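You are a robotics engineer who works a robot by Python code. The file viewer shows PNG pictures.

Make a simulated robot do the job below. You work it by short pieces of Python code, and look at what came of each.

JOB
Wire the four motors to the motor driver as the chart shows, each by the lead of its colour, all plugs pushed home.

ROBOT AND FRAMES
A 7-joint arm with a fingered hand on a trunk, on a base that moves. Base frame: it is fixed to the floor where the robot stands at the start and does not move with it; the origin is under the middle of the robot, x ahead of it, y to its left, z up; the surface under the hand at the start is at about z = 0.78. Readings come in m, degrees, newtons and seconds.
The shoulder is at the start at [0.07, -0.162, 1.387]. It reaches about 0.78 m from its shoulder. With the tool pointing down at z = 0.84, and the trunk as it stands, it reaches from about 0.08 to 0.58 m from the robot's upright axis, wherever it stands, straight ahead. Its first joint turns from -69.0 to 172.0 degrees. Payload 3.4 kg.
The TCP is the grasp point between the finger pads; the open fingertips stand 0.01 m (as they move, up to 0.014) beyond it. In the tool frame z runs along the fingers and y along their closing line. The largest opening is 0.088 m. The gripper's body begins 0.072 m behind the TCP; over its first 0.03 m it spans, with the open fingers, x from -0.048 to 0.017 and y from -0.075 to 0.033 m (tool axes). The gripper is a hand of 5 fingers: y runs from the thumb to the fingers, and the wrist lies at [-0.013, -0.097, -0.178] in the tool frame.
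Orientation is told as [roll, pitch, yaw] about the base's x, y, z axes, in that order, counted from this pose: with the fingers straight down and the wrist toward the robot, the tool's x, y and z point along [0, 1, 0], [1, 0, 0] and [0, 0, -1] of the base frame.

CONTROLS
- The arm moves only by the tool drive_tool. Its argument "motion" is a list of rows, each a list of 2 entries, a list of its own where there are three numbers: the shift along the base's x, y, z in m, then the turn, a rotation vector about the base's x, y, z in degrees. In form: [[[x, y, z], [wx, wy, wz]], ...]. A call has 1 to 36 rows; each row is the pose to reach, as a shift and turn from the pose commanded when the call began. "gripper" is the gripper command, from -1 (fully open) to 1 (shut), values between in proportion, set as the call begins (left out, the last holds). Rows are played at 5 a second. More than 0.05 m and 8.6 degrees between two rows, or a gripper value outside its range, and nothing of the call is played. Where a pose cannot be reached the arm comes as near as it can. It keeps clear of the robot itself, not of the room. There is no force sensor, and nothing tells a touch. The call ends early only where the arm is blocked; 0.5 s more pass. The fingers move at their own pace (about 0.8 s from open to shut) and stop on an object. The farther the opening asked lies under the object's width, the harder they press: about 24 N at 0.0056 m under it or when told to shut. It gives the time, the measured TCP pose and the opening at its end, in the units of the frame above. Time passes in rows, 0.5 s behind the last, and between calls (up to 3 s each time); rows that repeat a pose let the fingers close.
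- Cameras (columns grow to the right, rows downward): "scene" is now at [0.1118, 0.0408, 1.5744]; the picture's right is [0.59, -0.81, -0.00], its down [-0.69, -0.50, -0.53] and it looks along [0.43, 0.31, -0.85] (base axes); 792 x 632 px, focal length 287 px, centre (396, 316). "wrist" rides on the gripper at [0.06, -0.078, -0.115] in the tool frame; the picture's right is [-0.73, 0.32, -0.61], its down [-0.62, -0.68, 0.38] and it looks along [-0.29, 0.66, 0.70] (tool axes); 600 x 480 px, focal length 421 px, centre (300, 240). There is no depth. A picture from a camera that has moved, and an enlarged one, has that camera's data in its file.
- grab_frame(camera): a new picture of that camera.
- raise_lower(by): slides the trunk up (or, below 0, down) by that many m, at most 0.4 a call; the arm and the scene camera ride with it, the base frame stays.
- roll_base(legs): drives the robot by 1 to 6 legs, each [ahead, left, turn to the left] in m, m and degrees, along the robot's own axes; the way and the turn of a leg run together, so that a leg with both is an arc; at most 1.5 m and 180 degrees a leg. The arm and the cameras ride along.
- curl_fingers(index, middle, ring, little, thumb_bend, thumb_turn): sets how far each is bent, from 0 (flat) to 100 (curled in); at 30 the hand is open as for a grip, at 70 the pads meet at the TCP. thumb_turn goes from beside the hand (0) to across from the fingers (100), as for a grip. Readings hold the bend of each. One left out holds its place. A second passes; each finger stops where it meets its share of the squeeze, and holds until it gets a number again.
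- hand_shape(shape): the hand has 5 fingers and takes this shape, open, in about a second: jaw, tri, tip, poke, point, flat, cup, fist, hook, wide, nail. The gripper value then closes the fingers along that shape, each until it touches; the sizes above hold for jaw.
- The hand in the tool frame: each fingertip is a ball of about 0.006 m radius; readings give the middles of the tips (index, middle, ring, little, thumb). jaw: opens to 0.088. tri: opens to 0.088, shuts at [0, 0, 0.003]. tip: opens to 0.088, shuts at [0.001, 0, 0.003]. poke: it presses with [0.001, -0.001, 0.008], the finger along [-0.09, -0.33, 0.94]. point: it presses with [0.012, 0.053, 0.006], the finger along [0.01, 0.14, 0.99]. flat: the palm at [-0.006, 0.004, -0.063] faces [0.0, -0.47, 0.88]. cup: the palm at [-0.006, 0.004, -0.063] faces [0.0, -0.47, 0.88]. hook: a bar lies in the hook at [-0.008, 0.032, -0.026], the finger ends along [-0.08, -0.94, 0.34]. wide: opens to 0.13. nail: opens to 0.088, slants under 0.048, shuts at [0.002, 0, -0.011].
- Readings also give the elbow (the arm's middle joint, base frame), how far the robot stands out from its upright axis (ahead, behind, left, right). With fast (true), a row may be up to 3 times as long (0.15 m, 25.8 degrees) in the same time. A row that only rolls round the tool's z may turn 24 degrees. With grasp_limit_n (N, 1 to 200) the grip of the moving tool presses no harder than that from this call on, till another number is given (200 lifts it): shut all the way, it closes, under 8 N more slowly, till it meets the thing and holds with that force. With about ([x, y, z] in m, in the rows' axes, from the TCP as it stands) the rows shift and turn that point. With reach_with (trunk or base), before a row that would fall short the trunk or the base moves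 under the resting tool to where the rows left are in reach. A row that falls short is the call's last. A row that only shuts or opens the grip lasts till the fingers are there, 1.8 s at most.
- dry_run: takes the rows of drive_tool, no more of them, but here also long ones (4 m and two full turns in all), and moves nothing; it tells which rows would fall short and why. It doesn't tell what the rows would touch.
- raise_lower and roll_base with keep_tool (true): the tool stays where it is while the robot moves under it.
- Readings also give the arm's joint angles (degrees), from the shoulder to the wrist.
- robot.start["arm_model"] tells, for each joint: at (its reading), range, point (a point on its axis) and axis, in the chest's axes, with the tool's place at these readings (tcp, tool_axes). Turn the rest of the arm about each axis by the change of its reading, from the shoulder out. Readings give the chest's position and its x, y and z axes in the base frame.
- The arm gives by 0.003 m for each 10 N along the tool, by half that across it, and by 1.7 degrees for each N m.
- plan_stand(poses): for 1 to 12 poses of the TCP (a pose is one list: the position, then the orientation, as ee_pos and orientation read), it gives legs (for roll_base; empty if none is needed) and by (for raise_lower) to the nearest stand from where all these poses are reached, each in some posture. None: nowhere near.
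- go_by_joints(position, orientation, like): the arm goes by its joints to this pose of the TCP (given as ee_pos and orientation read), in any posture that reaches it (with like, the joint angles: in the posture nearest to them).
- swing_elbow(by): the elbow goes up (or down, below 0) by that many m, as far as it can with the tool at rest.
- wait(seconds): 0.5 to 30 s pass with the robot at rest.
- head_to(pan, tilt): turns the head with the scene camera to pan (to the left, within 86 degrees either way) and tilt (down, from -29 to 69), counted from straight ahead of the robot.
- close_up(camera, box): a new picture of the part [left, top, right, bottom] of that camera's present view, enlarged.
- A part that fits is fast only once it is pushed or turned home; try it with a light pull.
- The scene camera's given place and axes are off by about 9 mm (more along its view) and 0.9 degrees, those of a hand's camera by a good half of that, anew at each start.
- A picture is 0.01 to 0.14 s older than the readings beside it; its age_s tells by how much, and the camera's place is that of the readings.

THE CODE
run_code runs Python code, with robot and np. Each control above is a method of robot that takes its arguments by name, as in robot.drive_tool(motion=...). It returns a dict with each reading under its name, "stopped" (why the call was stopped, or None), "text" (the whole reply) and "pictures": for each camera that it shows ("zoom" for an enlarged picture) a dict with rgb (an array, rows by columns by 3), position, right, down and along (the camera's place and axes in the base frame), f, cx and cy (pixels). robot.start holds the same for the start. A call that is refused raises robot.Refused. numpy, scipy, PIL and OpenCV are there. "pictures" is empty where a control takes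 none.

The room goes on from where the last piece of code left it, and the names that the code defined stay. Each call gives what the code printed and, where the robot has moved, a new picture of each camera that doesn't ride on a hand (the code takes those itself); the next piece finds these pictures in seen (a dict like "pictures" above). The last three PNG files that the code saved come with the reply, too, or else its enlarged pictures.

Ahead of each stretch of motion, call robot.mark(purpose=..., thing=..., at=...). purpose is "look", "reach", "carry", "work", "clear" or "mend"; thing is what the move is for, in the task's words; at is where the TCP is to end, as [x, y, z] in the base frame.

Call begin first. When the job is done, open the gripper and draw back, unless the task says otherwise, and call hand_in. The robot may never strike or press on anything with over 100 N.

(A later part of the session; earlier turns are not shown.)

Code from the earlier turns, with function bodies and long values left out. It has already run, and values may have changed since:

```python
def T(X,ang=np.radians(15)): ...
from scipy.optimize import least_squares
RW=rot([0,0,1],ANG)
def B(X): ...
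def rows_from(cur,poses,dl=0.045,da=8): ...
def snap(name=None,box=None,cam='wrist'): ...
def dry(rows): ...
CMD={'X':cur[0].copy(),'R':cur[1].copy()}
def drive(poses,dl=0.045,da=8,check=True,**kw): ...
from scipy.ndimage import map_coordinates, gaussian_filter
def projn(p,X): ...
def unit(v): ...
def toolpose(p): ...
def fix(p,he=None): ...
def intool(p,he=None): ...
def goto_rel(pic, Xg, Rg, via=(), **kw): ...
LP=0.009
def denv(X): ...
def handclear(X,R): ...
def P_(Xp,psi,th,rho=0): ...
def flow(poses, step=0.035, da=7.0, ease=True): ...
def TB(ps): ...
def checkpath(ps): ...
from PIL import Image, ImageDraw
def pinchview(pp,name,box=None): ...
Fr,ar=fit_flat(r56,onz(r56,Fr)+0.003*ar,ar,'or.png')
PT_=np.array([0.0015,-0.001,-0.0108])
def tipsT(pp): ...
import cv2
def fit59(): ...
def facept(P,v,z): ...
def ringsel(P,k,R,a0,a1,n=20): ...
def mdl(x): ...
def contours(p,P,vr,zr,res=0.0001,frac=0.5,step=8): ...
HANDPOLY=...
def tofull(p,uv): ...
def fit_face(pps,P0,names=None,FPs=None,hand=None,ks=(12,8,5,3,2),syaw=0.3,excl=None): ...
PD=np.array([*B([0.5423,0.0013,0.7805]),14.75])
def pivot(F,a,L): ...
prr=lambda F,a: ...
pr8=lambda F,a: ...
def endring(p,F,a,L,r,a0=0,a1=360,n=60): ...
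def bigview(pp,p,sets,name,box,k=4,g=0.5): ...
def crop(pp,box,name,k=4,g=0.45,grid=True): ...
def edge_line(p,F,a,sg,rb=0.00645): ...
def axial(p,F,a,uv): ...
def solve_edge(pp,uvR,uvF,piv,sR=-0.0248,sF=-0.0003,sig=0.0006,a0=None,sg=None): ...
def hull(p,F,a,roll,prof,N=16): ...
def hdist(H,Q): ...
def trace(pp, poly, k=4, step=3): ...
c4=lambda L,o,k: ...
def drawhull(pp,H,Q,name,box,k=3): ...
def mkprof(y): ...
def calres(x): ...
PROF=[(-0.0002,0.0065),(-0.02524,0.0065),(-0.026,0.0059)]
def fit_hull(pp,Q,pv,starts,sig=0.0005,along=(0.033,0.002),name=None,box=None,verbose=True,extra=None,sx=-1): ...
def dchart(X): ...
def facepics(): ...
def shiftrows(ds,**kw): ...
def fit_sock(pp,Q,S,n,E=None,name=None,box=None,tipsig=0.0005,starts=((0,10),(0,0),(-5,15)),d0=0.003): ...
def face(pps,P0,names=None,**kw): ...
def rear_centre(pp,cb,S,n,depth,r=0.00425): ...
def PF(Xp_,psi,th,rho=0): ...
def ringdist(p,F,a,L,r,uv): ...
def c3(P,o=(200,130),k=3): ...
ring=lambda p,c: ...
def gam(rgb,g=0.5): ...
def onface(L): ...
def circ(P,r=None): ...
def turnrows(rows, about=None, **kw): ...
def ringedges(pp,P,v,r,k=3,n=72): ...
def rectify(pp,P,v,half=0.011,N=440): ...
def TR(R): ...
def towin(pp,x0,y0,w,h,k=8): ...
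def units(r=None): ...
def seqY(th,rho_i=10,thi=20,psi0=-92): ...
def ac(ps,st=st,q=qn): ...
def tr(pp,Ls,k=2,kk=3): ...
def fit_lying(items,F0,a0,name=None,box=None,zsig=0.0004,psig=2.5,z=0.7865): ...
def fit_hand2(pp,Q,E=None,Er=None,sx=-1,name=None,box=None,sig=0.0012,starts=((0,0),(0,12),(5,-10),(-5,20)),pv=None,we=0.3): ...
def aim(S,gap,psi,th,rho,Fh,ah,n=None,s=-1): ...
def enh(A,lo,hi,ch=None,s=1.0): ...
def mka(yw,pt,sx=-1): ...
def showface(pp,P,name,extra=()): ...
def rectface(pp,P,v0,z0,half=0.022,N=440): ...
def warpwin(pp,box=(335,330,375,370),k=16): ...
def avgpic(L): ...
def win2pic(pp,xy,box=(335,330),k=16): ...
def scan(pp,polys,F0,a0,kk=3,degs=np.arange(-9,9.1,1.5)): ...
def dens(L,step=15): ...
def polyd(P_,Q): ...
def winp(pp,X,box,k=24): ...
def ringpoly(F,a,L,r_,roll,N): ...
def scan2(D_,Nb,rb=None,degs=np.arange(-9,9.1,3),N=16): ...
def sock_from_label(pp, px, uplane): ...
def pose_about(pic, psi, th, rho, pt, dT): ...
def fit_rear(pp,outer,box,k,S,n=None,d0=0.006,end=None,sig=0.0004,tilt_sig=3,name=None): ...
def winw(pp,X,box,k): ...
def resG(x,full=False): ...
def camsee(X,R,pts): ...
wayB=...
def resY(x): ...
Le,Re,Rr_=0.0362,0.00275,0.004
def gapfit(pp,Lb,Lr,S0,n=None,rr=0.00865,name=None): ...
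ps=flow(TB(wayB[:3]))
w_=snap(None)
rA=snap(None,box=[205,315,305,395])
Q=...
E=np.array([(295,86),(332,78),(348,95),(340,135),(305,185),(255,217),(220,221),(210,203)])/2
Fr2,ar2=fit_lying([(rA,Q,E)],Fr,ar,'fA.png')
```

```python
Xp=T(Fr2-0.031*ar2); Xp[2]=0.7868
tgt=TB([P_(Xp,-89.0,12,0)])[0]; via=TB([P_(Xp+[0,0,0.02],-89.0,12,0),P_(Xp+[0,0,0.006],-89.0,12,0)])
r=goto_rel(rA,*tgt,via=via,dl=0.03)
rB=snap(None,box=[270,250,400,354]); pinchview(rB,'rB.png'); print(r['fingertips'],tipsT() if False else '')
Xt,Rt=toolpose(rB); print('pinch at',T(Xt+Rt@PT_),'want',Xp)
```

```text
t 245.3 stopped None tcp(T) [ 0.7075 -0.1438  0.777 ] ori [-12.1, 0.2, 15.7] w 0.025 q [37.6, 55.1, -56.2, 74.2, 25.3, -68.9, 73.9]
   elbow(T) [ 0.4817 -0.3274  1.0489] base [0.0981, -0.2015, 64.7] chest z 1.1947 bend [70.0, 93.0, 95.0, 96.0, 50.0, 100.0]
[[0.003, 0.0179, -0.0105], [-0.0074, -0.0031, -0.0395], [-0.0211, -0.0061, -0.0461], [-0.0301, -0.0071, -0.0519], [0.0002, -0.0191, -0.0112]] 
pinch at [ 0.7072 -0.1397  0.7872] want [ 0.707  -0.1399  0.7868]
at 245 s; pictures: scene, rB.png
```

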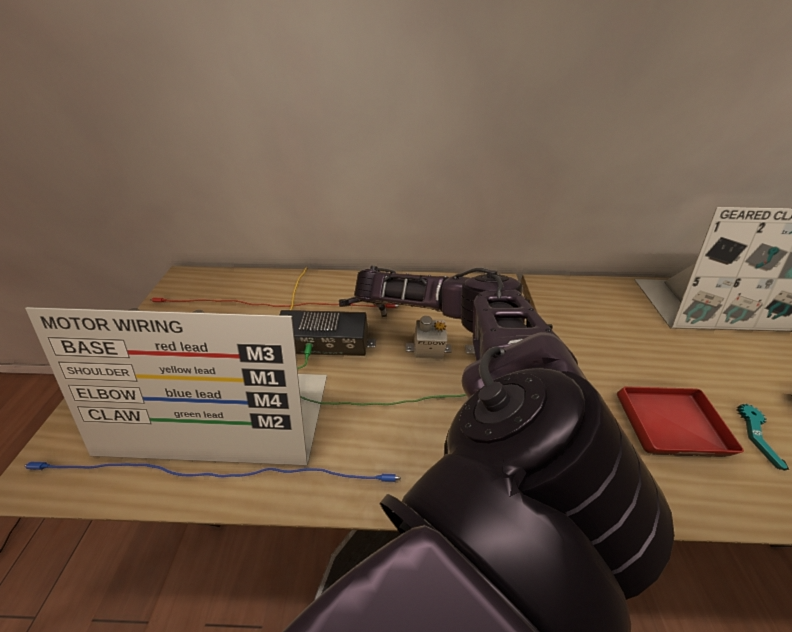

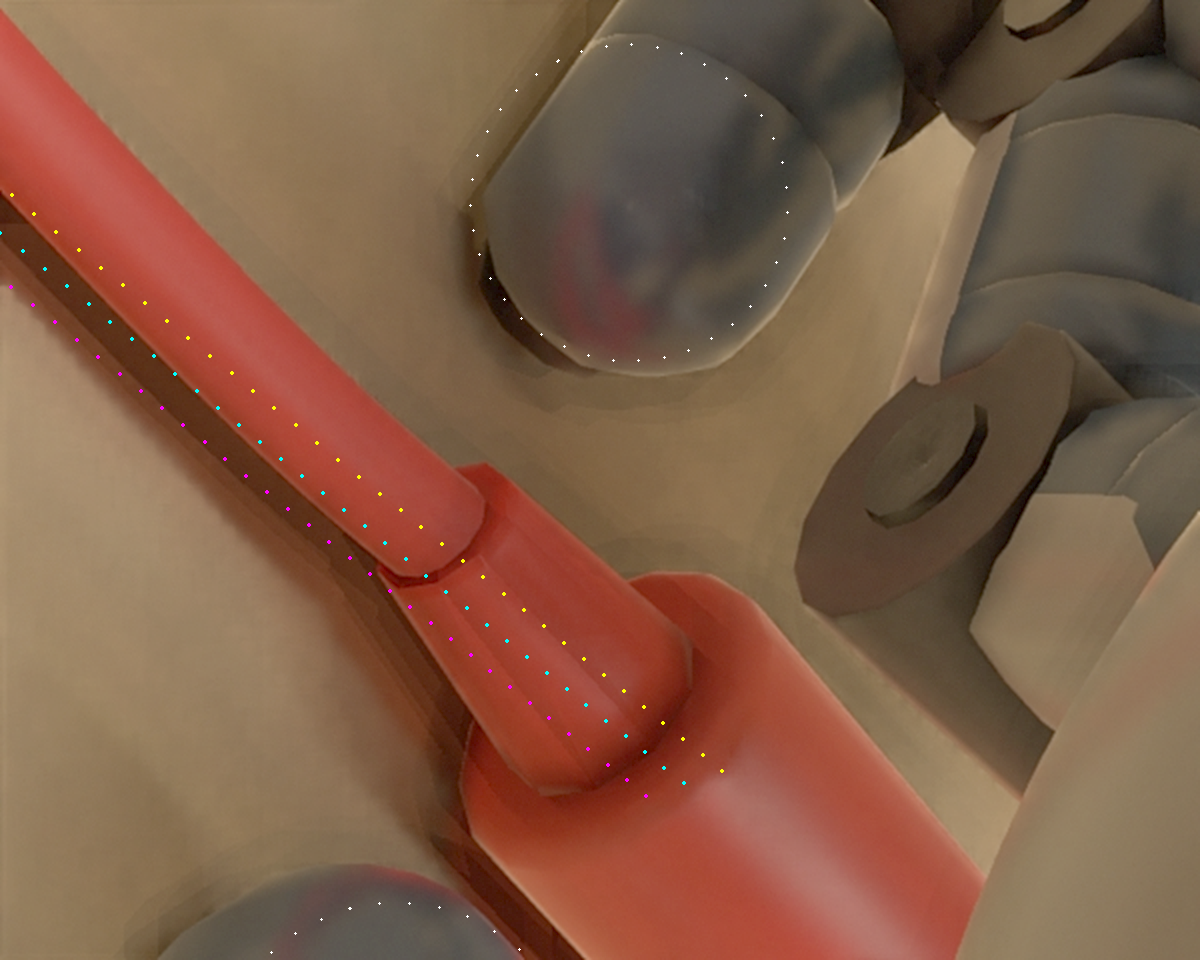

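```python
r=shiftrows([[0,0,-0.0013]]*5,gripper=1,grasp_limit_n=5); print(r['fingertips'])
rC=snap(None,box=[280,270,400,366]); gam(rC['rgb']).resize((1200,960),Image.LANCZOS).save('rC.png')
```

```text
t 246.8 stopped None tcp(T) [ 0.7065 -0.142   0.7764] ori [-12.0, 0.2, 15.7] w 0.0071 q [37.6, 55.0, -56.2, 74.1, 25.3, -68.7, 73.8]
   elbow(T) [ 0.4798 -0.3258  1.0497] base [0.0981, -0.2015, 64.7] chest z 1.1946 bend [76.0, 94.0, 96.0, 97.0, 50.0, 100.0]
[[0.0028, 0.0038, -0.0115], [-0.006, -0.0026, -0.0411], [-0.0215, -0.0065, -0.0465], [-0.0301, -0.0071, -0.0528], [0.0011, -0.0135, -0.0114]]
at 247 s; pictures: scene, rC.png
```

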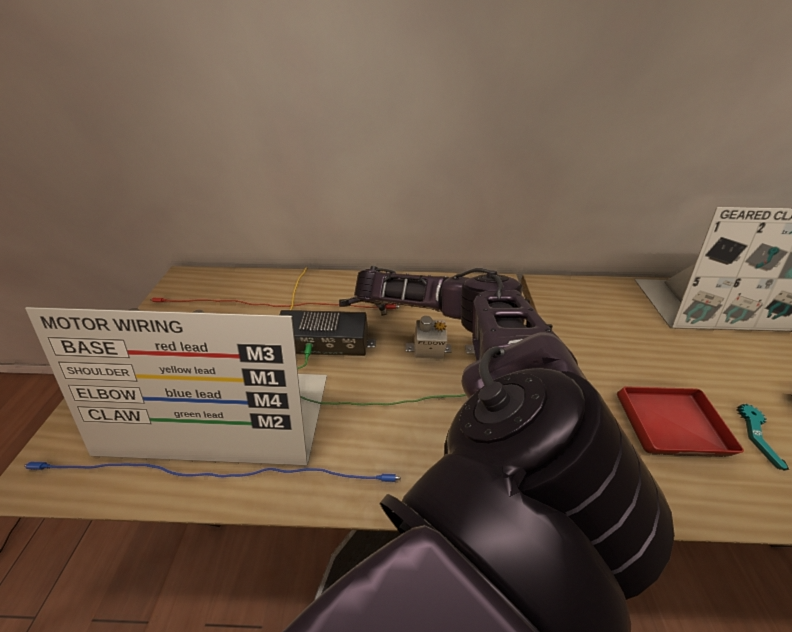

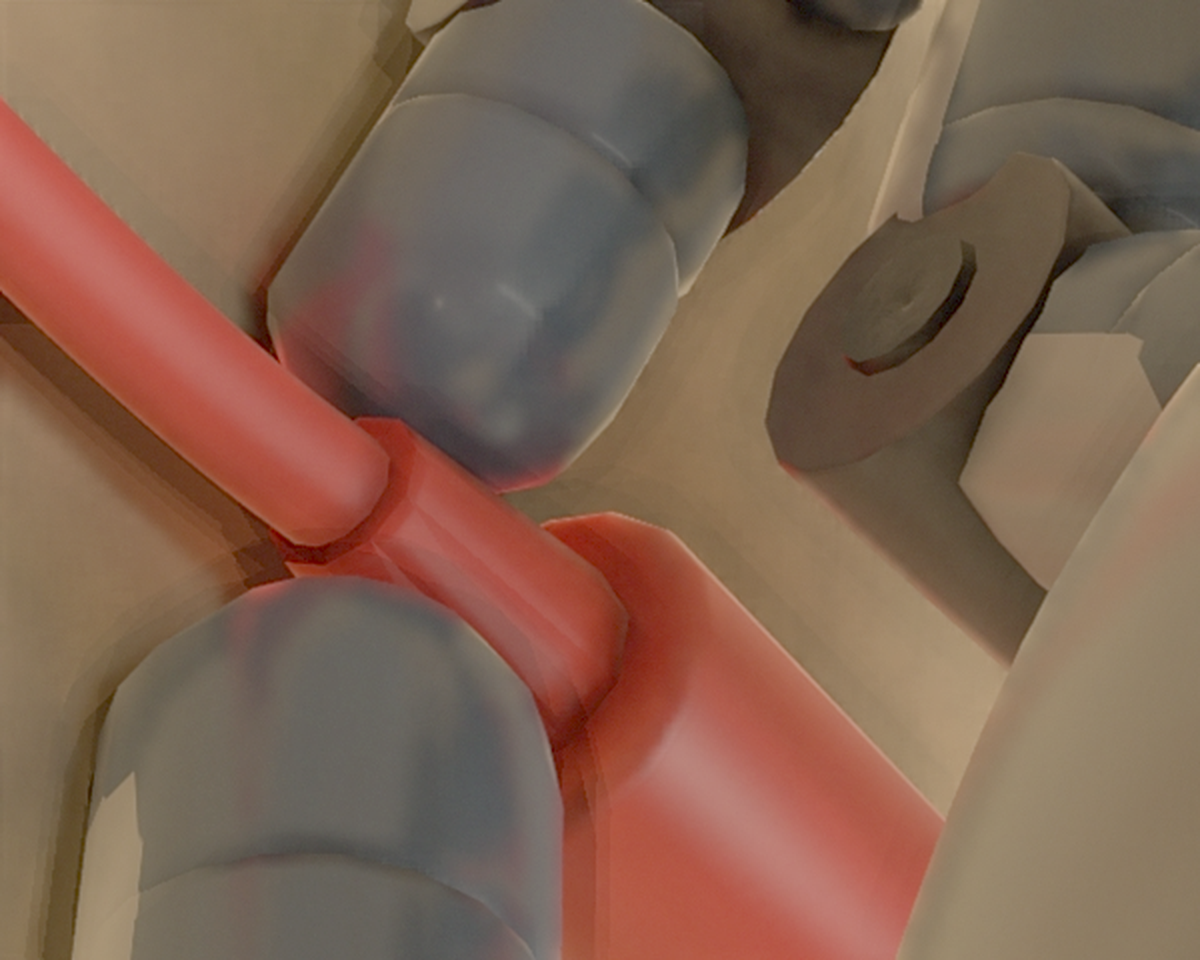

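```python
rC=snap(None,box=[280,270,400,366]); gam(rC['rgb']).resize((1200,960),Image.LANCZOS).save('rC.png')
Q=tr(rC,[[(545,522),(612,512),(668,531)],[(680,544),(935,812)]],kk=5)
E=np.array([(358,418),(400,419),(414,440),(405,495),(370,545),(325,565),(287,562),(272,535)])/2
Fl,al=fit_lying([(rC,Q,E)],Fr2,ar2,'fA.png')
Xt,Rt=toolpose(rC); Fh,ah=Rt.T@(Fl-Xt),Rt.T@al; print(Fh,ah,np.degrees(np.arcsin(ah[1:])))
S3_=facept(PD,-0.024,0.045)+B([-0.001,0.0005,0.0003]); print(T(S3_))
x0_=T(CMD['X']+CMD['R']@PT_)
way=[P_([0.700,-0.138,0.85],-85,12,0),P_([0.665,-0.125,0.89],-68,12,2),P_([0.60,-0.10,0.905],-45,13,4),P_([0.53,-0.07,0.895],-20,14,6),P_([0.482,-0.04,0.862],-2,15,8)]
Xg,Rg=aim(S3_,0.012,4,15,8,Fh,ah); way.append((T(Xg),RW.T@Rg))
for X,R in way: print(X.round(3),handclear(X,R),'tip',(X+R@(Fh+LP*ah)).round(3),denv(X+R@(Fh+LP*ah)).round(3))
checkpath(flow(TB(way)))
```

```text
cost 17.3 F [ 0.7047 -0.1702  0.7864] rear [ 0.7035 -0.1442  0.7867] psi -87.4 pitch -0.6
[-0.0293 -0.0039 -0.0042] [-0.9754  0.0341  0.2177] [ 1.9566 12.5713]
[ 0.5412 -0.0222  0.8258]
[ 0.701 -0.142  0.84 ] {'cam': 62, 'bar': 77, 'little': 86, 'palm': 48, 'fing': 49} tip [ 0.701 -0.179  0.85 ] 0.07
[ 0.668 -0.128  0.88 ] {'cam': 101, 'bar': 117, 'little': 82, 'palm': 66, 'fing': 46} tip [ 0.678 -0.163  0.89 ] 0.09
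[ 0.604 -0.102  0.895] {'cam': 93, 'bar': 119, 'little': 65, 'palm': 76, 'fing': 47} tip [ 0.627 -0.13   0.905] 0.056
[ 0.535 -0.069  0.885] {'cam': 86, 'bar': 109, 'little': 52, 'palm': 72, 'fing': 37} tip [ 0.567 -0.086  0.896] 0.038
[ 0.486 -0.038  0.852] {'cam': 89, 'bar': 106, 'little': 44, 'palm': 70, 'fing': 58} tip [ 0.522 -0.044  0.864] 0.023
[ 0.493 -0.019  0.814] {'cam': 88, 'bar': 107, 'little': 22, 'palm': 36, 'fing': 39} tip [ 0.529 -0.022  0.826] 0.016
20 rows; end q [ 34.  68. -70. 113.  25. -27.  24.] margin 7 armclear 0.027 err 0.0000 {'cam': 19, 'bar': 28, 'little': 22, 'palm': 25, 'fing': 17}
at 247 s; pictures: rC.png, fA.png
```

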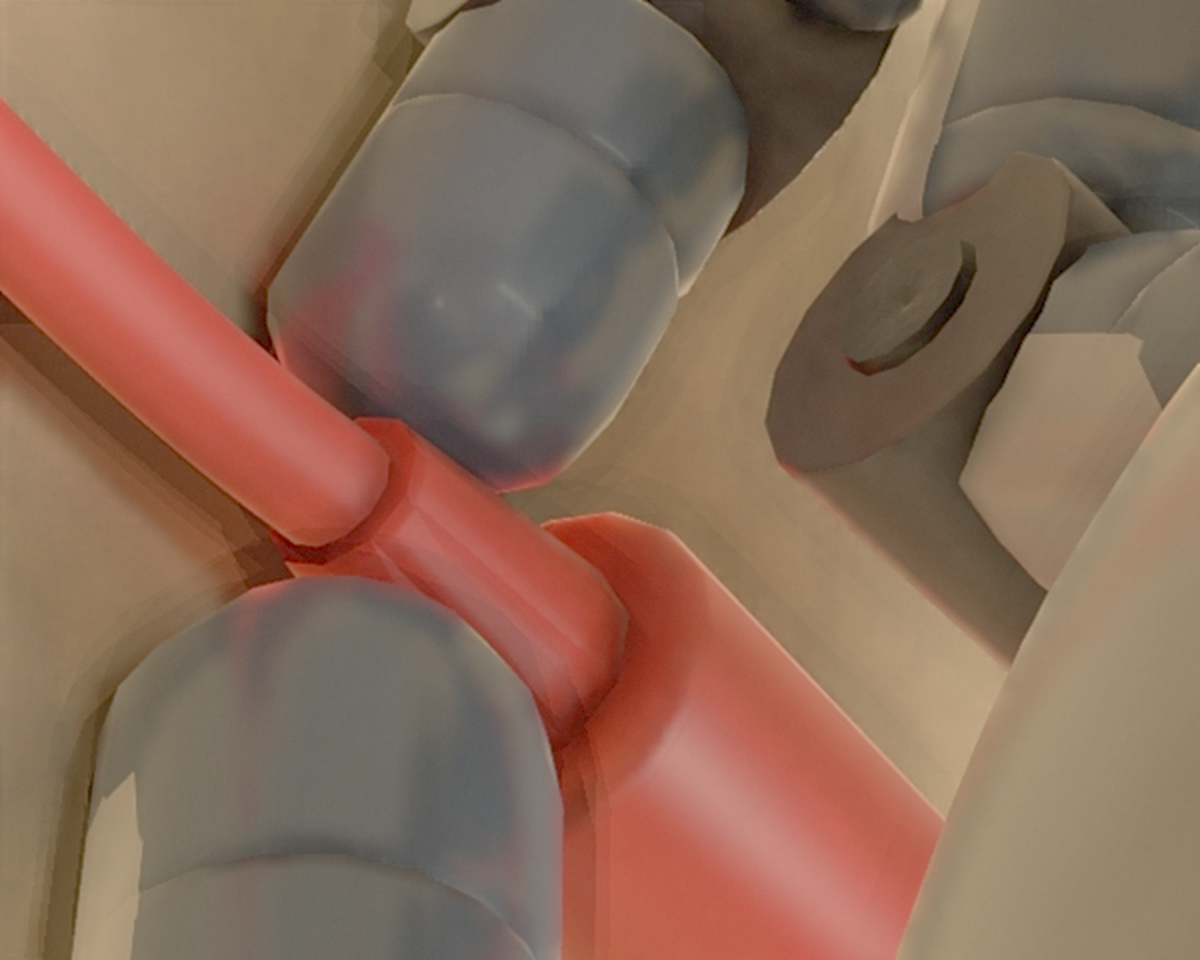

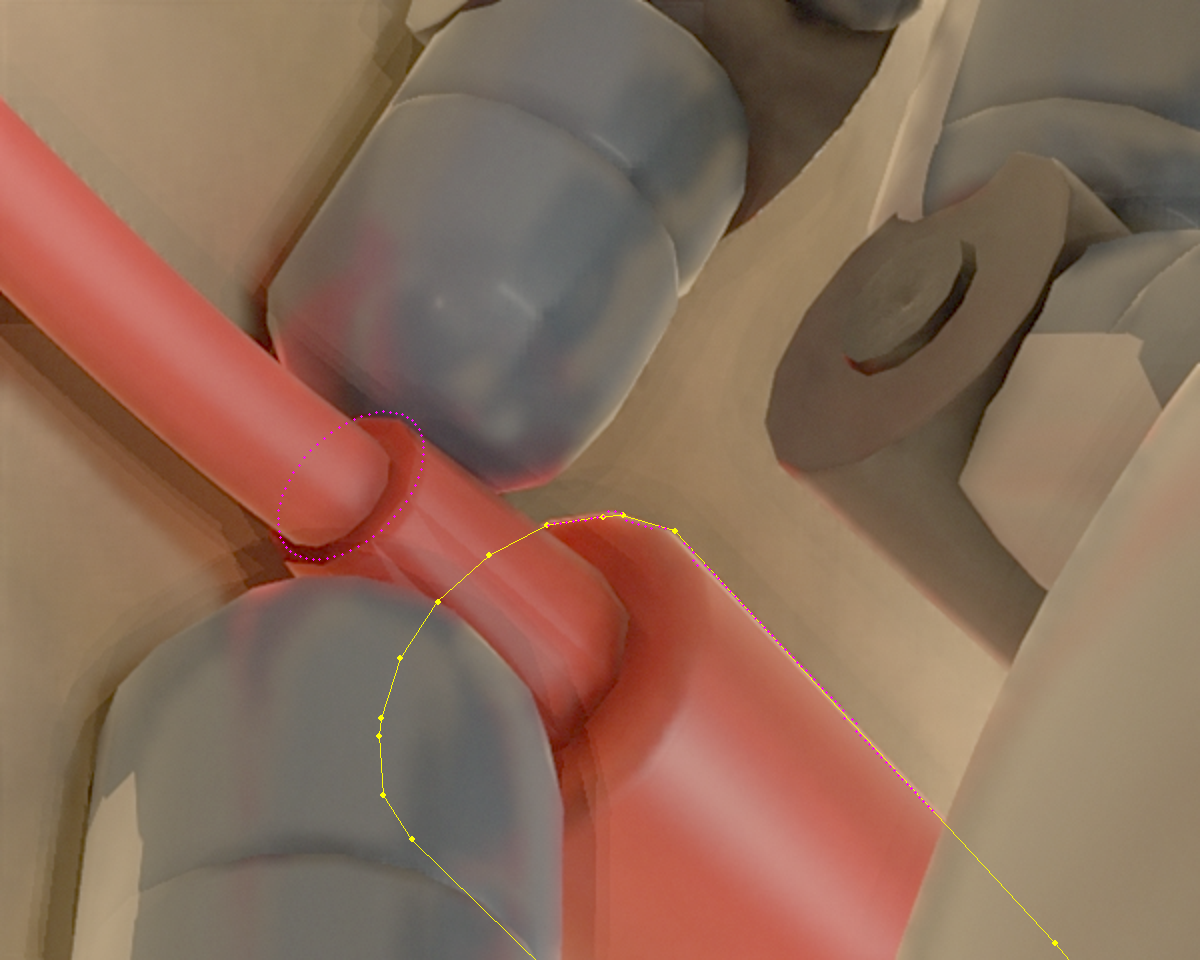

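```python
robot.mark(purpose='carry',thing='red lead plug to driver socket M3',at=[float(v) for v in Xg])
r=shiftrows([[0,0,0.008*k] for k in range(1,6)]); print(r['fingertips'])
rD=snap(None,box=[280,270,400,366]); gam(rD['rgb']).resize((1200,960),Image.LANCZOS).save('rD.png')
```

```text
t 248.1 stopped None tcp(T) [ 0.7077 -0.1427  0.8156] ori [-12.0, 0.2, 15.7] w 0.0 q [39.1, 58.8, -54.4, 81.0, 27.8, -74.3, 72.5]
   elbow(T) [ 0.4869 -0.3406  1.0643] base [0.0981, -0.2015, 64.7] chest z 1.1947 bend [76.0, 99.0, 100.0, 100.0, 50.0, 100.0]
[[0.0067, 0.0022, -0.0106], [-0.007, -0.002, -0.0481], [-0.0205, -0.0038, -0.053], [-0.0305, -0.0044, -0.0583], [0.0024, -0.0121, -0.0119]]
at 248 s; pictures: scene, rD.png
```

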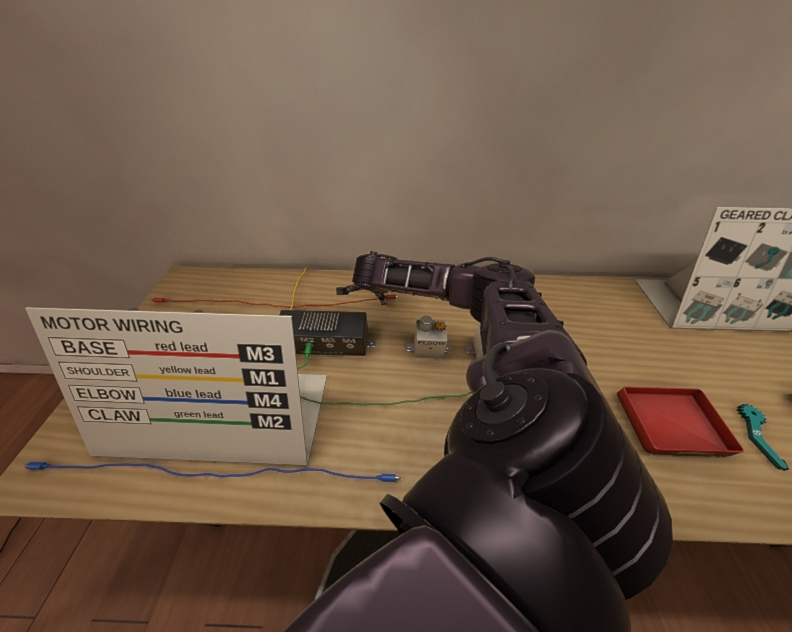

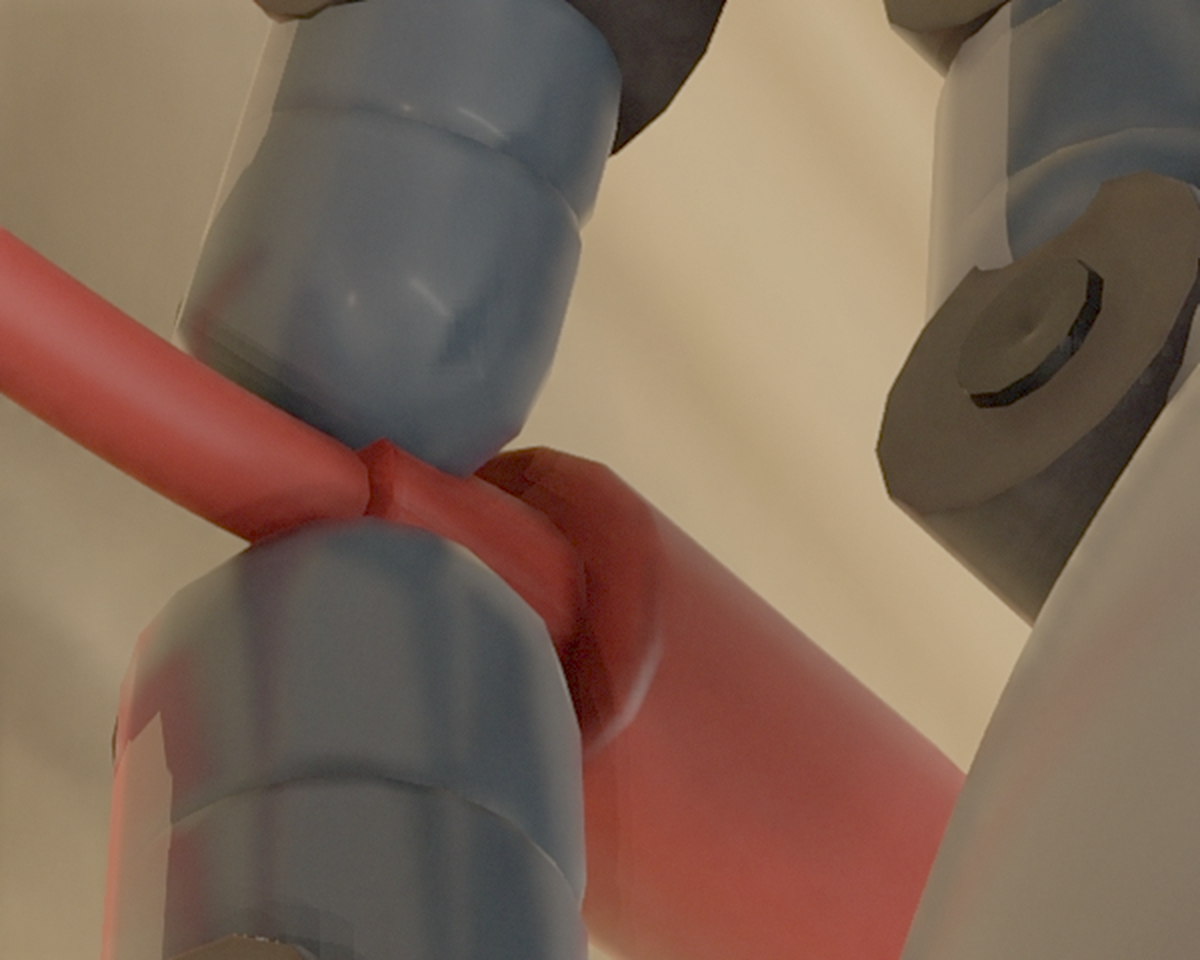

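```python
ps=flow(TB(way),step=0.03,da=6.5); checkpath(ps)
r=drive(ps,dl=0.049,da=8.5); print(r['fingertips'])
snap(None); rE=snap(None,box=[280,270,400,366]); gam(rE['rgb']).resize((1200,960),Image.LANCZOS).save('rE.png')
w_=snap(None); gam(w_['rgb']).resize((1200,960),Image.LANCZOS).save('wY.png')
```

```text
20 rows; end q [ 33.  67. -69. 113.  25. -28.  23.] margin 7 armclear 0.060 err 0.0000 {'cam': 50, 'bar': 64, 'little': 22, 'palm': 36, 'fing': 34}
t 252.5 stopped None tcp(T) [ 0.4937 -0.0187  0.8155] ori [-15.2, -8.0, 109.1] w 0.0 q [33.3, 67.0, -68.4, 113.9, 24.9, -29.0, 22.8]
   elbow(T) [ 0.4784 -0.3851  1.0791] base [0.0981, -0.2015, 64.7] chest z 1.1947 bend [76.0, 99.0, 100.0, 100.0, 50.0, 100.0]
[[0.0067, 0.0022, -0.0106], [-0.007, -0.002, -0.0481], [-0.0209, -0.0036, -0.0543], [-0.0305, -0.0044, -0.0583], [0.0024, -0.0121, -0.0119]]
at 253 s; pictures: scene, rE.png, wY.png
```

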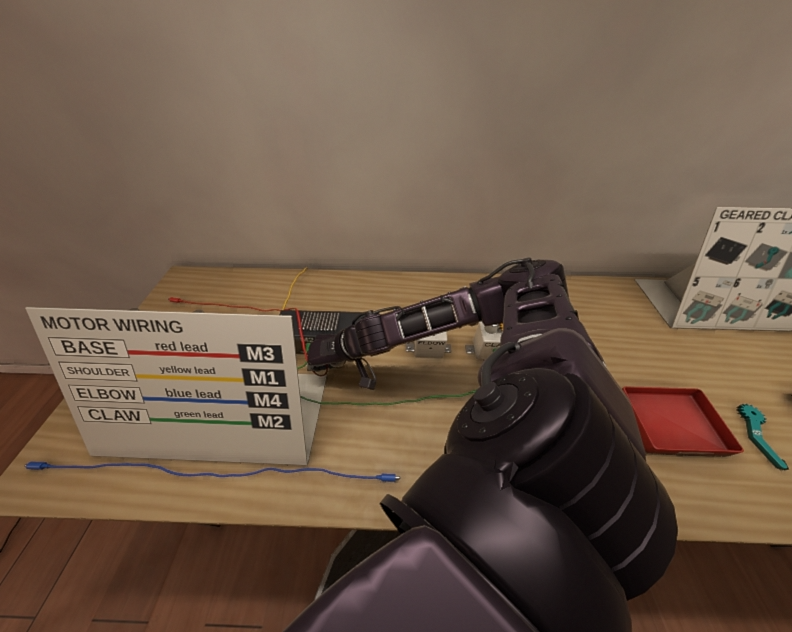

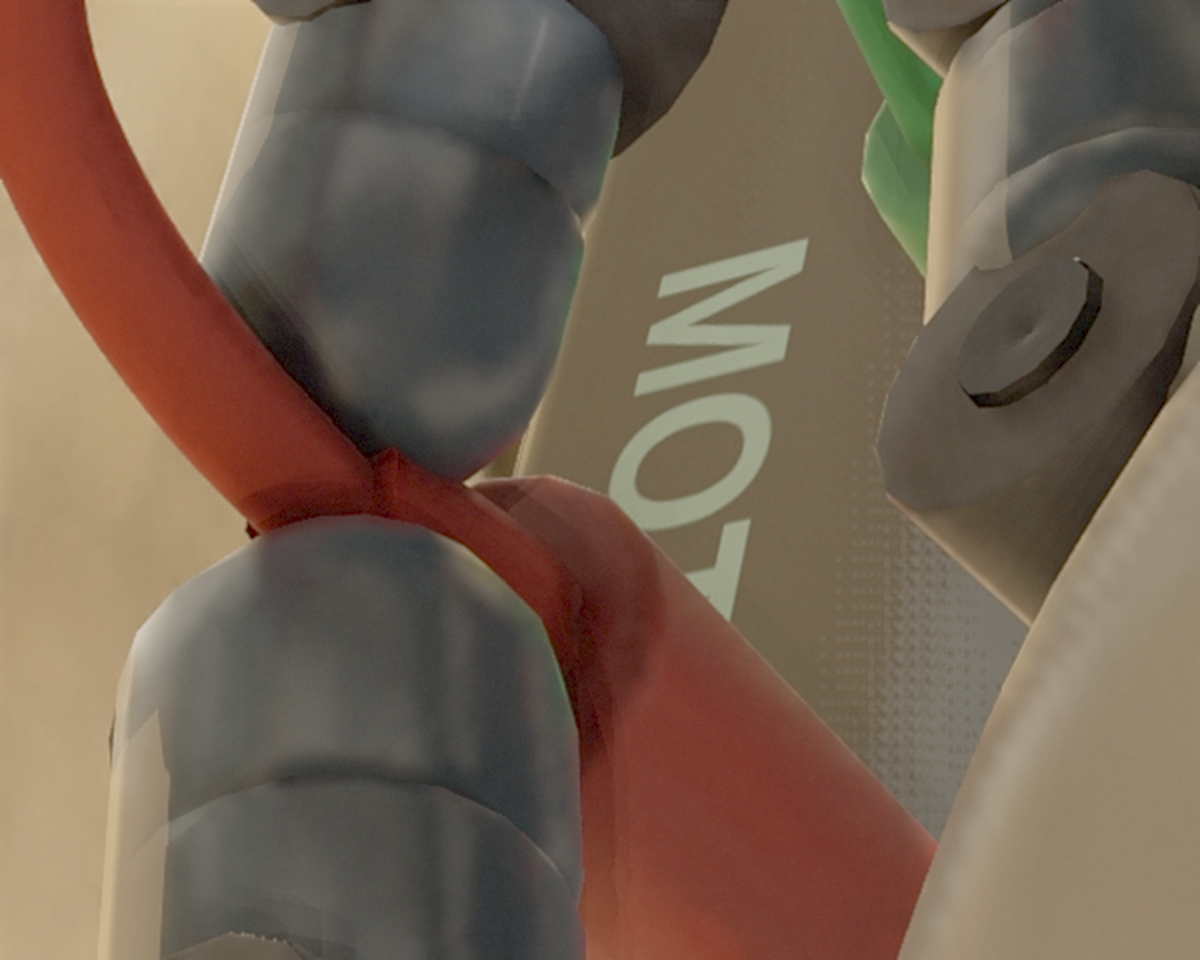

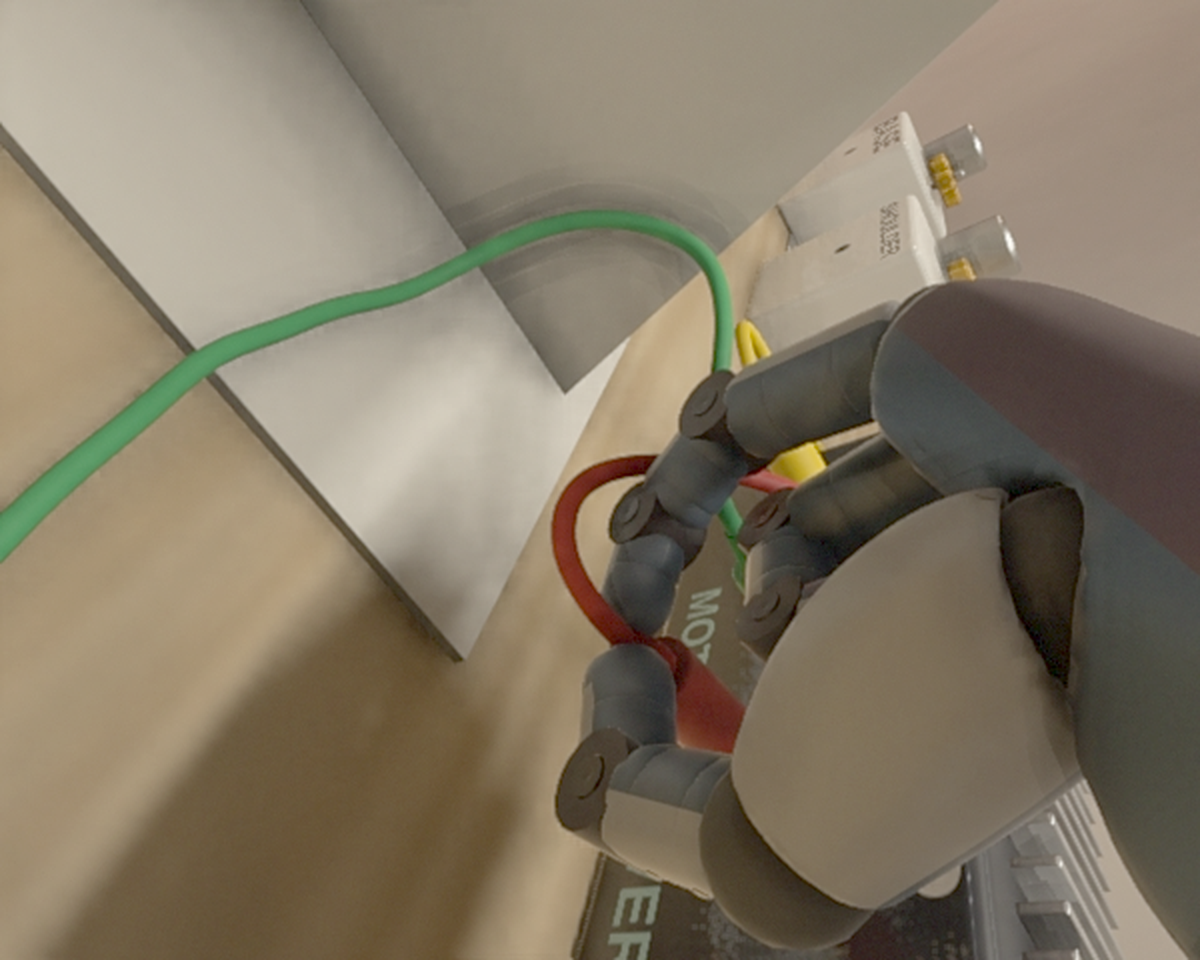

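```python
fp_=facepics(); Pn=face(fp_,PD,['f0.png','f1.png','f2.png'],hand=HANDPOLY); print(T(Pn[:3]),Pn[3],T(facept(Pn,-0.024,0.045)))
rs=[snap(None,box=[305,305,380,365]) for _ in range(8)]
box=(315,312,355,344)
A_=np.mean([warpwin(z_,box,k=30) for z_ in rs],0)
gam(np.clip(A_*1.7,0,255).astype(np.uint8),0.6).save('e1.png')
G=gaussian_filter(A_[...,0]+A_[...,1],2.5); gy,gx=np.gradient(np.log(G+5)); M_=np.hypot(gx,gy)
Image.fromarray(np.clip(np.sqrt(M_/0.025)*255,0,255).astype(np.uint8)).save('e2.png')
```

```text
face [0.5436 0.0025 0.7801] 14.85 n [66, 0, 92] med 0.23 sd mm [0.33 0.54 0.29]
[0.5436 0.0025 0.7801] 14.852064593470296 [ 0.5436 -0.0215  0.8251]
at 253 s; pictures: f2.png, e1.png, e2.png
```

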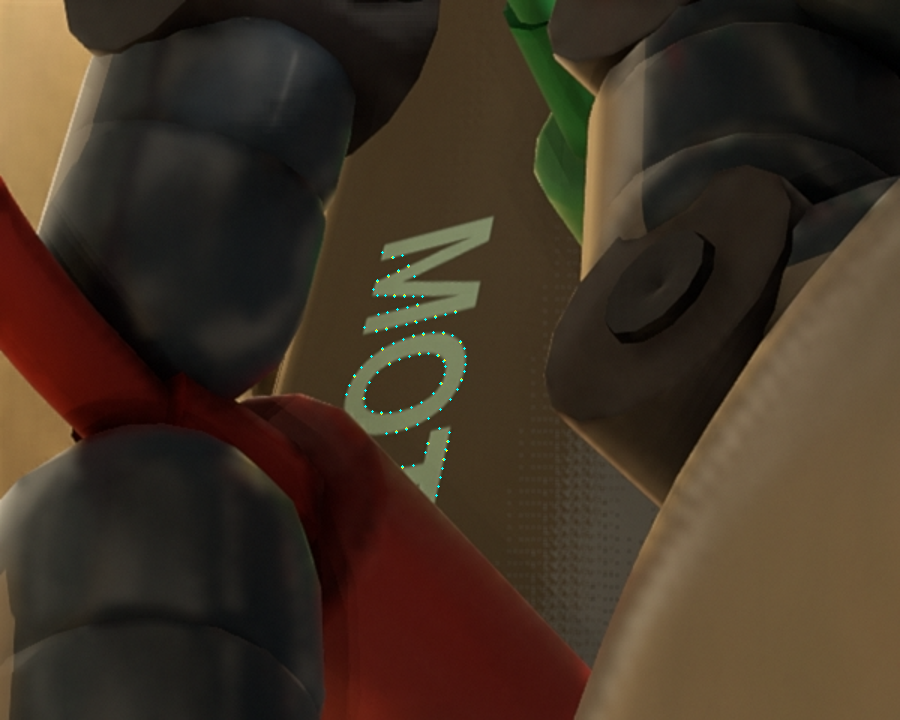

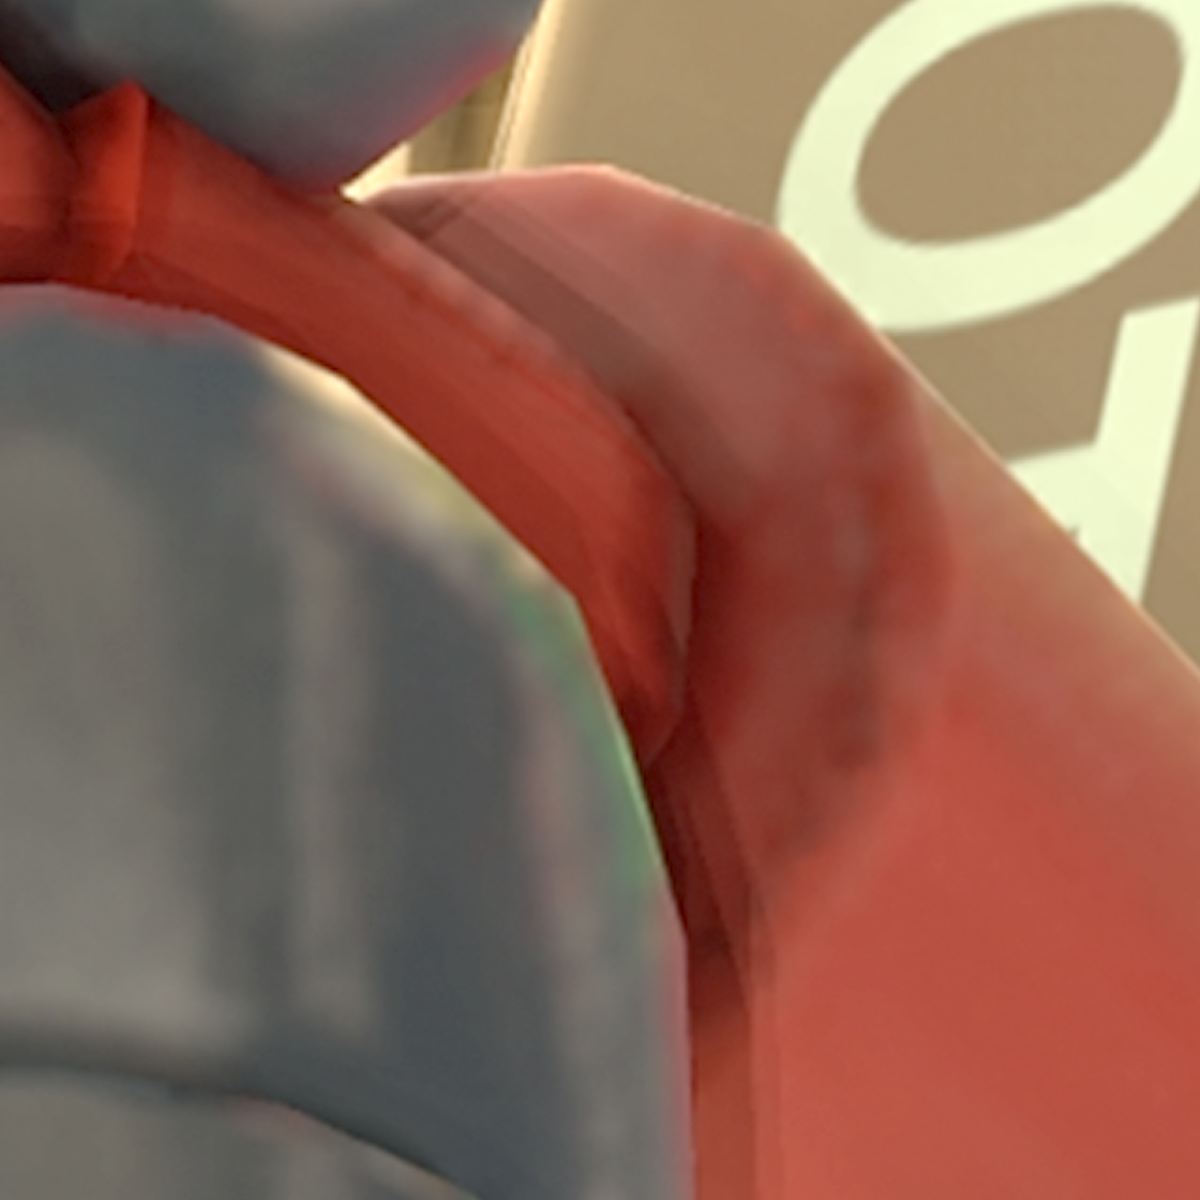

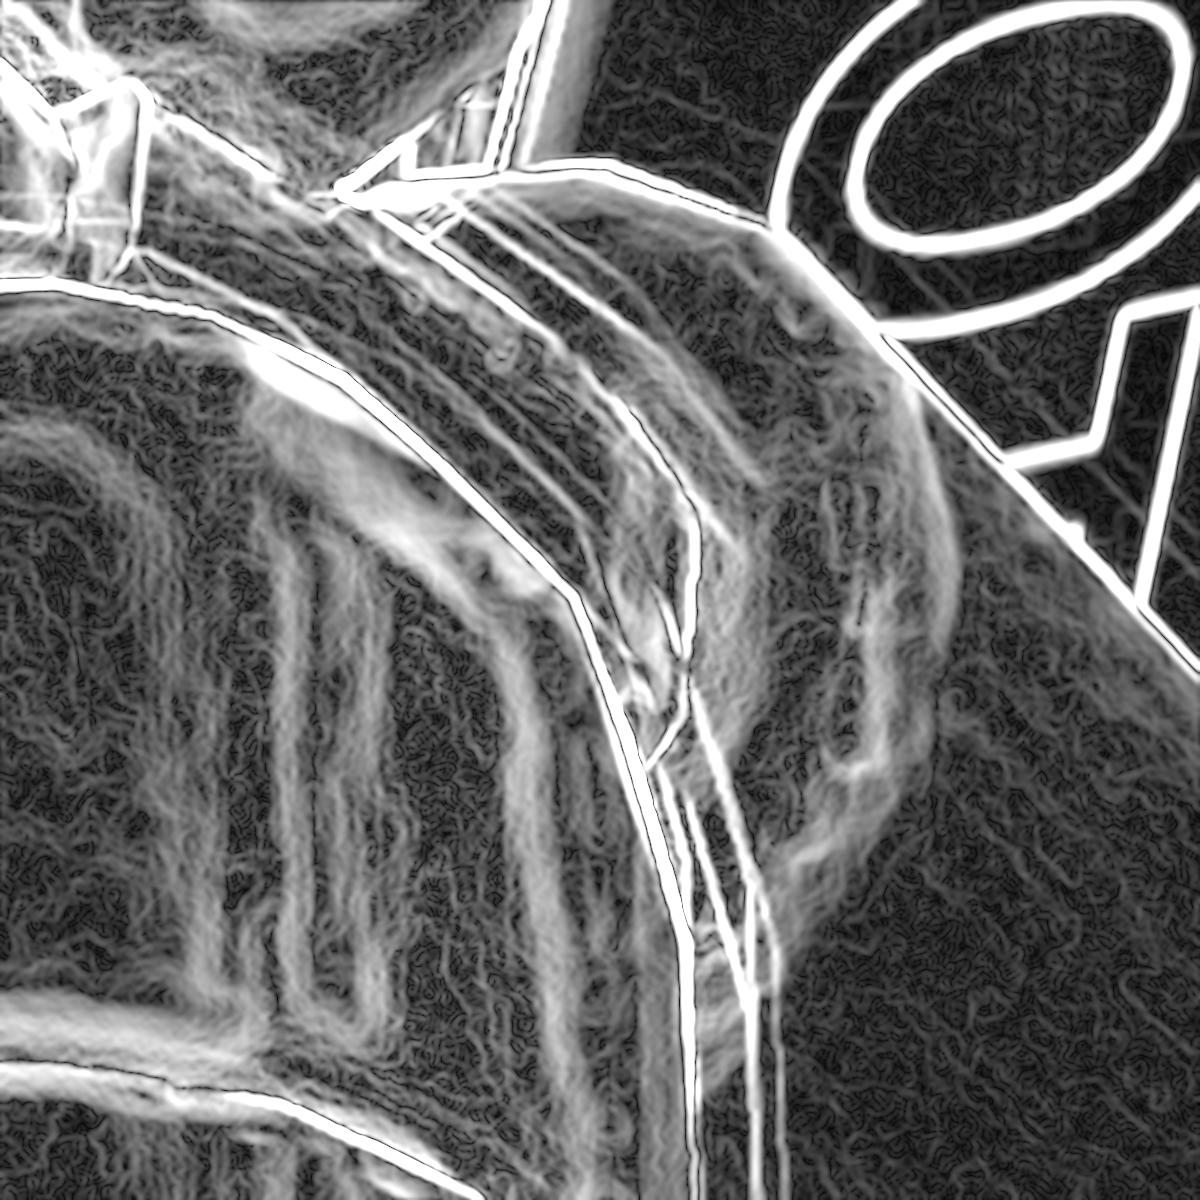

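```python
def scan3(pp,box,k,outer,root,F0,a0,degs=np.arange(-9,9.1,3),pv=None,sx=-1):
    p=intool(pp); box=np.array(box); out=np.vstack([dens(o_,step=k*0.6) for o_ in (outer if isinstance(outer[0],list) else [outer])]); rt=dens(root,step=k*0.6) if root else None
    pv=0.5*(pp['tips'][0]+pp['tips'][4]) if pv is None else pv
    def sil(F,a,roll):
        uv=winp(pp,np.vstack([ringpoly(F,a,-s_,r_,roll,16) for s_,r_ in PROF]),box,k); return uv[cv2.convexHull(uv.astype(np.float32),returnPoints=False)[:,0]]
    # first a free fit near the start, to centre the scan
    def mk0(x): a=unit(a0+np.cross(a0,[0,0,1])*x[3]+np.cross(a0,[0,1,0])*x[4]); return F0-0.026*a0+x[:3]+0.026*a,a
    def r0(x):
        F,a=mk0(x); return np.r_[polyd(sil(F,a,x[5]),out)*12/k,(F+a*((pv-F)@a)-pv)/0.0005,np.degrees(x[3])/3]
    s=min((least_squares(r0,[0,0,0,0,0,r1],x_scale=[1e-3]*3+[0.02,0.02,0.05]) for r1 in np.radians([0,7.5,15])),key=lambda s:s.cost); F0,a0=mk0(s.x)
    rear0=F0-0.026*a0; v_=unit(rear0-np.array(p['position'])); e1=unit(v_-(v_@a0)*a0); e2=np.cross(a0,e1); R_=[]
    for dg in degs:
        def mk(x):
            a=unit(a0+np.tan(np.radians(dg))*e1+x[0]*e2); r_=rear0+x[1]*e2+x[2]*np.cross(e2,v_)+x[4]*v_; return r_+0.026*a,a
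        def res(x):
            F,a=mk(x); return np.r_[polyd(sil(F,a,x[3]),out)*12/k,(F+a*((pv-F)@a)-pv)/0.0007]
        best=min((least_squares(res,[0,0,0,r1,0],x_scale=[0.02,1e-3,1e-3,0.05,1e-3]) for r1 in np.radians([0,5.6,11.2,16.9])),key=lambda s:s.cost)
        F,a=mk(best.x); rb=0
        if rt is not None: rb=least_squares(lambda y:polyd(winp(pp,ringpoly(F,a,0.026,y[0],0,48),box,k),rt),[0.004],x_scale=[1e-3]).x[0]
        print('%5.1f cost %.1f'%(dg,best.cost),'yaw/pitch',np.degrees(np.arcsin(a[1:])).round(1),'rb %.2f'%(rb*1e3),'tip',((F+LP*a)*1000).round(1),'off',((F+a*((pv-F)@a)-pv)*1000).round(1),'along %.1f'%((F-pv)@a*1e3)); R_.append((best.cost,F,a))
    return R_
R_=scan3(rs[0],(315,312),30,[(410,184),(500,172),(605,165),(778,232),(1200,670),(1755,1269)],[(695,520),(685,690),(683,712),(650,765)],np.array([-0.029,-0.008,-0.008]),mka(-6,5))
print('table check'); R0_=scan3(rC,(280,270),10,[(545,522),(612,512),(668,531),(940,818)],[(627,615),(620,680),(590,715),(555,748)],Fh,ah)
```

```text
-9.0 cost 53.4 yaw/pitch [ 3.7 13.9] rb 4.88 tip [-34.3  -3.6  -2. ] off [-0.2 -1.2 -0.4] along 31.0
 -6.0 cost 39.8 yaw/pitch [ 5.7 16.1] rb 4.51 tip [-34.5  -1.9  -0.1] off [-0.1 -1.  -0.1] along 31.7
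 -3.0 cost 31.6 yaw/pitch [ 7.7 18.3] rb 4.16 tip [-34.5  -0.3   1.6] off [-0.2 -0.9 -0.1] along 32.4
  0.0 cost 25.9 yaw/pitch [ 9.7 20.4] rb 3.88 tip [-34.9   1.9   4.1] off [ 0.1 -0.4  0.4] along 33.9
  3.0 cost 22.3 yaw/pitch [11.6 22.6] rb 3.62 tip [-34.9   3.7   6.2] off [ 0.2 -0.2  0.5] along 35.0
  6.0 cost 50.5 yaw/pitch [13.6 24.6] rb 3.43 tip [-31.6   1.6   3.2] off [-1.6 -2.7 -1.9] along 30.3
  9.0 cost 158.4 yaw/pitch [15.5 26.7] rb 3.33 tip [-27.4  -1.4  -0.9] off [-3.9 -5.2 -4.4] along 23.9
table check
 -9.0 cost 10.8 yaw/pitch [-1.   8.5] rb 4.72 tip [-37.1  -6.4  -5.7] off [ 0.  -0.9 -0.1] along 30.4
 -6.0 cost 6.8 yaw/pitch [ 1.  10.7] rb 4.24 tip [-37.3  -4.9  -4. ] off [-0.  -0.7  0. ] along 30.9
 -3.0 cost 3.8 yaw/pitch [ 3.1 12.9] rb 3.85 tip [-37.4  -3.3  -2.4] off [-0.  -0.7  0.1] along 31.4
  0.0 cost 1.6 yaw/pitch [ 5.1 15.1] rb 3.48 tip [-37.6  -1.6  -0.5] off [ 0.  -0.4  0.2] along 32.2
  3.0 cost 3.5 yaw/pitch [ 7.1 17.3] rb 3.16 tip [-37.9   0.2   1.6] off [ 0.1 -0.1  0.5] along 33.2
  6.0 cost 14.2 yaw/pitch [ 9.1 19.4] rb 2.91 tip [-38.4   2.5   4.2] off [0.4 0.4 1. ] along 34.9
  9.0 cost 34.9 yaw/pitch [11.  21.5] rb 2.72 tip [-39.1   5.    7.1] off [0.9 1.  1.7] along 37.1
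at 253 s; pictures: none, as the robot has not moved
```

```python
def overlay_c(L,box,k,cands,name,gain=1.7,size=(40,40)):
    pp=L[0]; g=np.arange(size[0]*k)/k; h=np.arange(size[1]*k)/k; U_,V_=np.meshgrid(box[0]+g,box[1]+h); s_=pp['f']/420.83
    A_=np.mean([cv2.remap(z_['rgb'].astype(np.float32),((U_-300)*s_+pp['cx']-0.5).astype(np.float32),((V_-240)*s_+pp['cy']-0.5).astype(np.float32),cv2.INTER_CUBIC) for z_ in L],0)
    im=gam(np.clip(A_*gain,0,255).astype(np.uint8),0.6); d=ImageDraw.Draw(im)
    for (F,a),col in zip(cands,['cyan','lime','yellow','blue']):
        for L_,r_ in ((0.026,0.0059),(0.02524,0.0065),(0.026,0.004),(Le,Re),(0,0.0065)):
            for u,v in winp(pp,ringpoly(F,a,L_,r_,0,64),np.array(box[:2]),k): d.ellipse([u-2,v-2,u+2,v+2],fill=col)
    im.save(name)
overlay_c(rs,(303,308),22,[R_[0][1:],R_[3][1:]],'e1.png',size=(55,50))
rs2=[snap(None,box=[320,340,395,400]) for _ in range(3)]; gam(avgpic(rs2)['rgb']).resize((1200,960),Image.LANCZOS).save('e2.png')
```

```text
at 253 s; pictures: e1.png, e2.png
```

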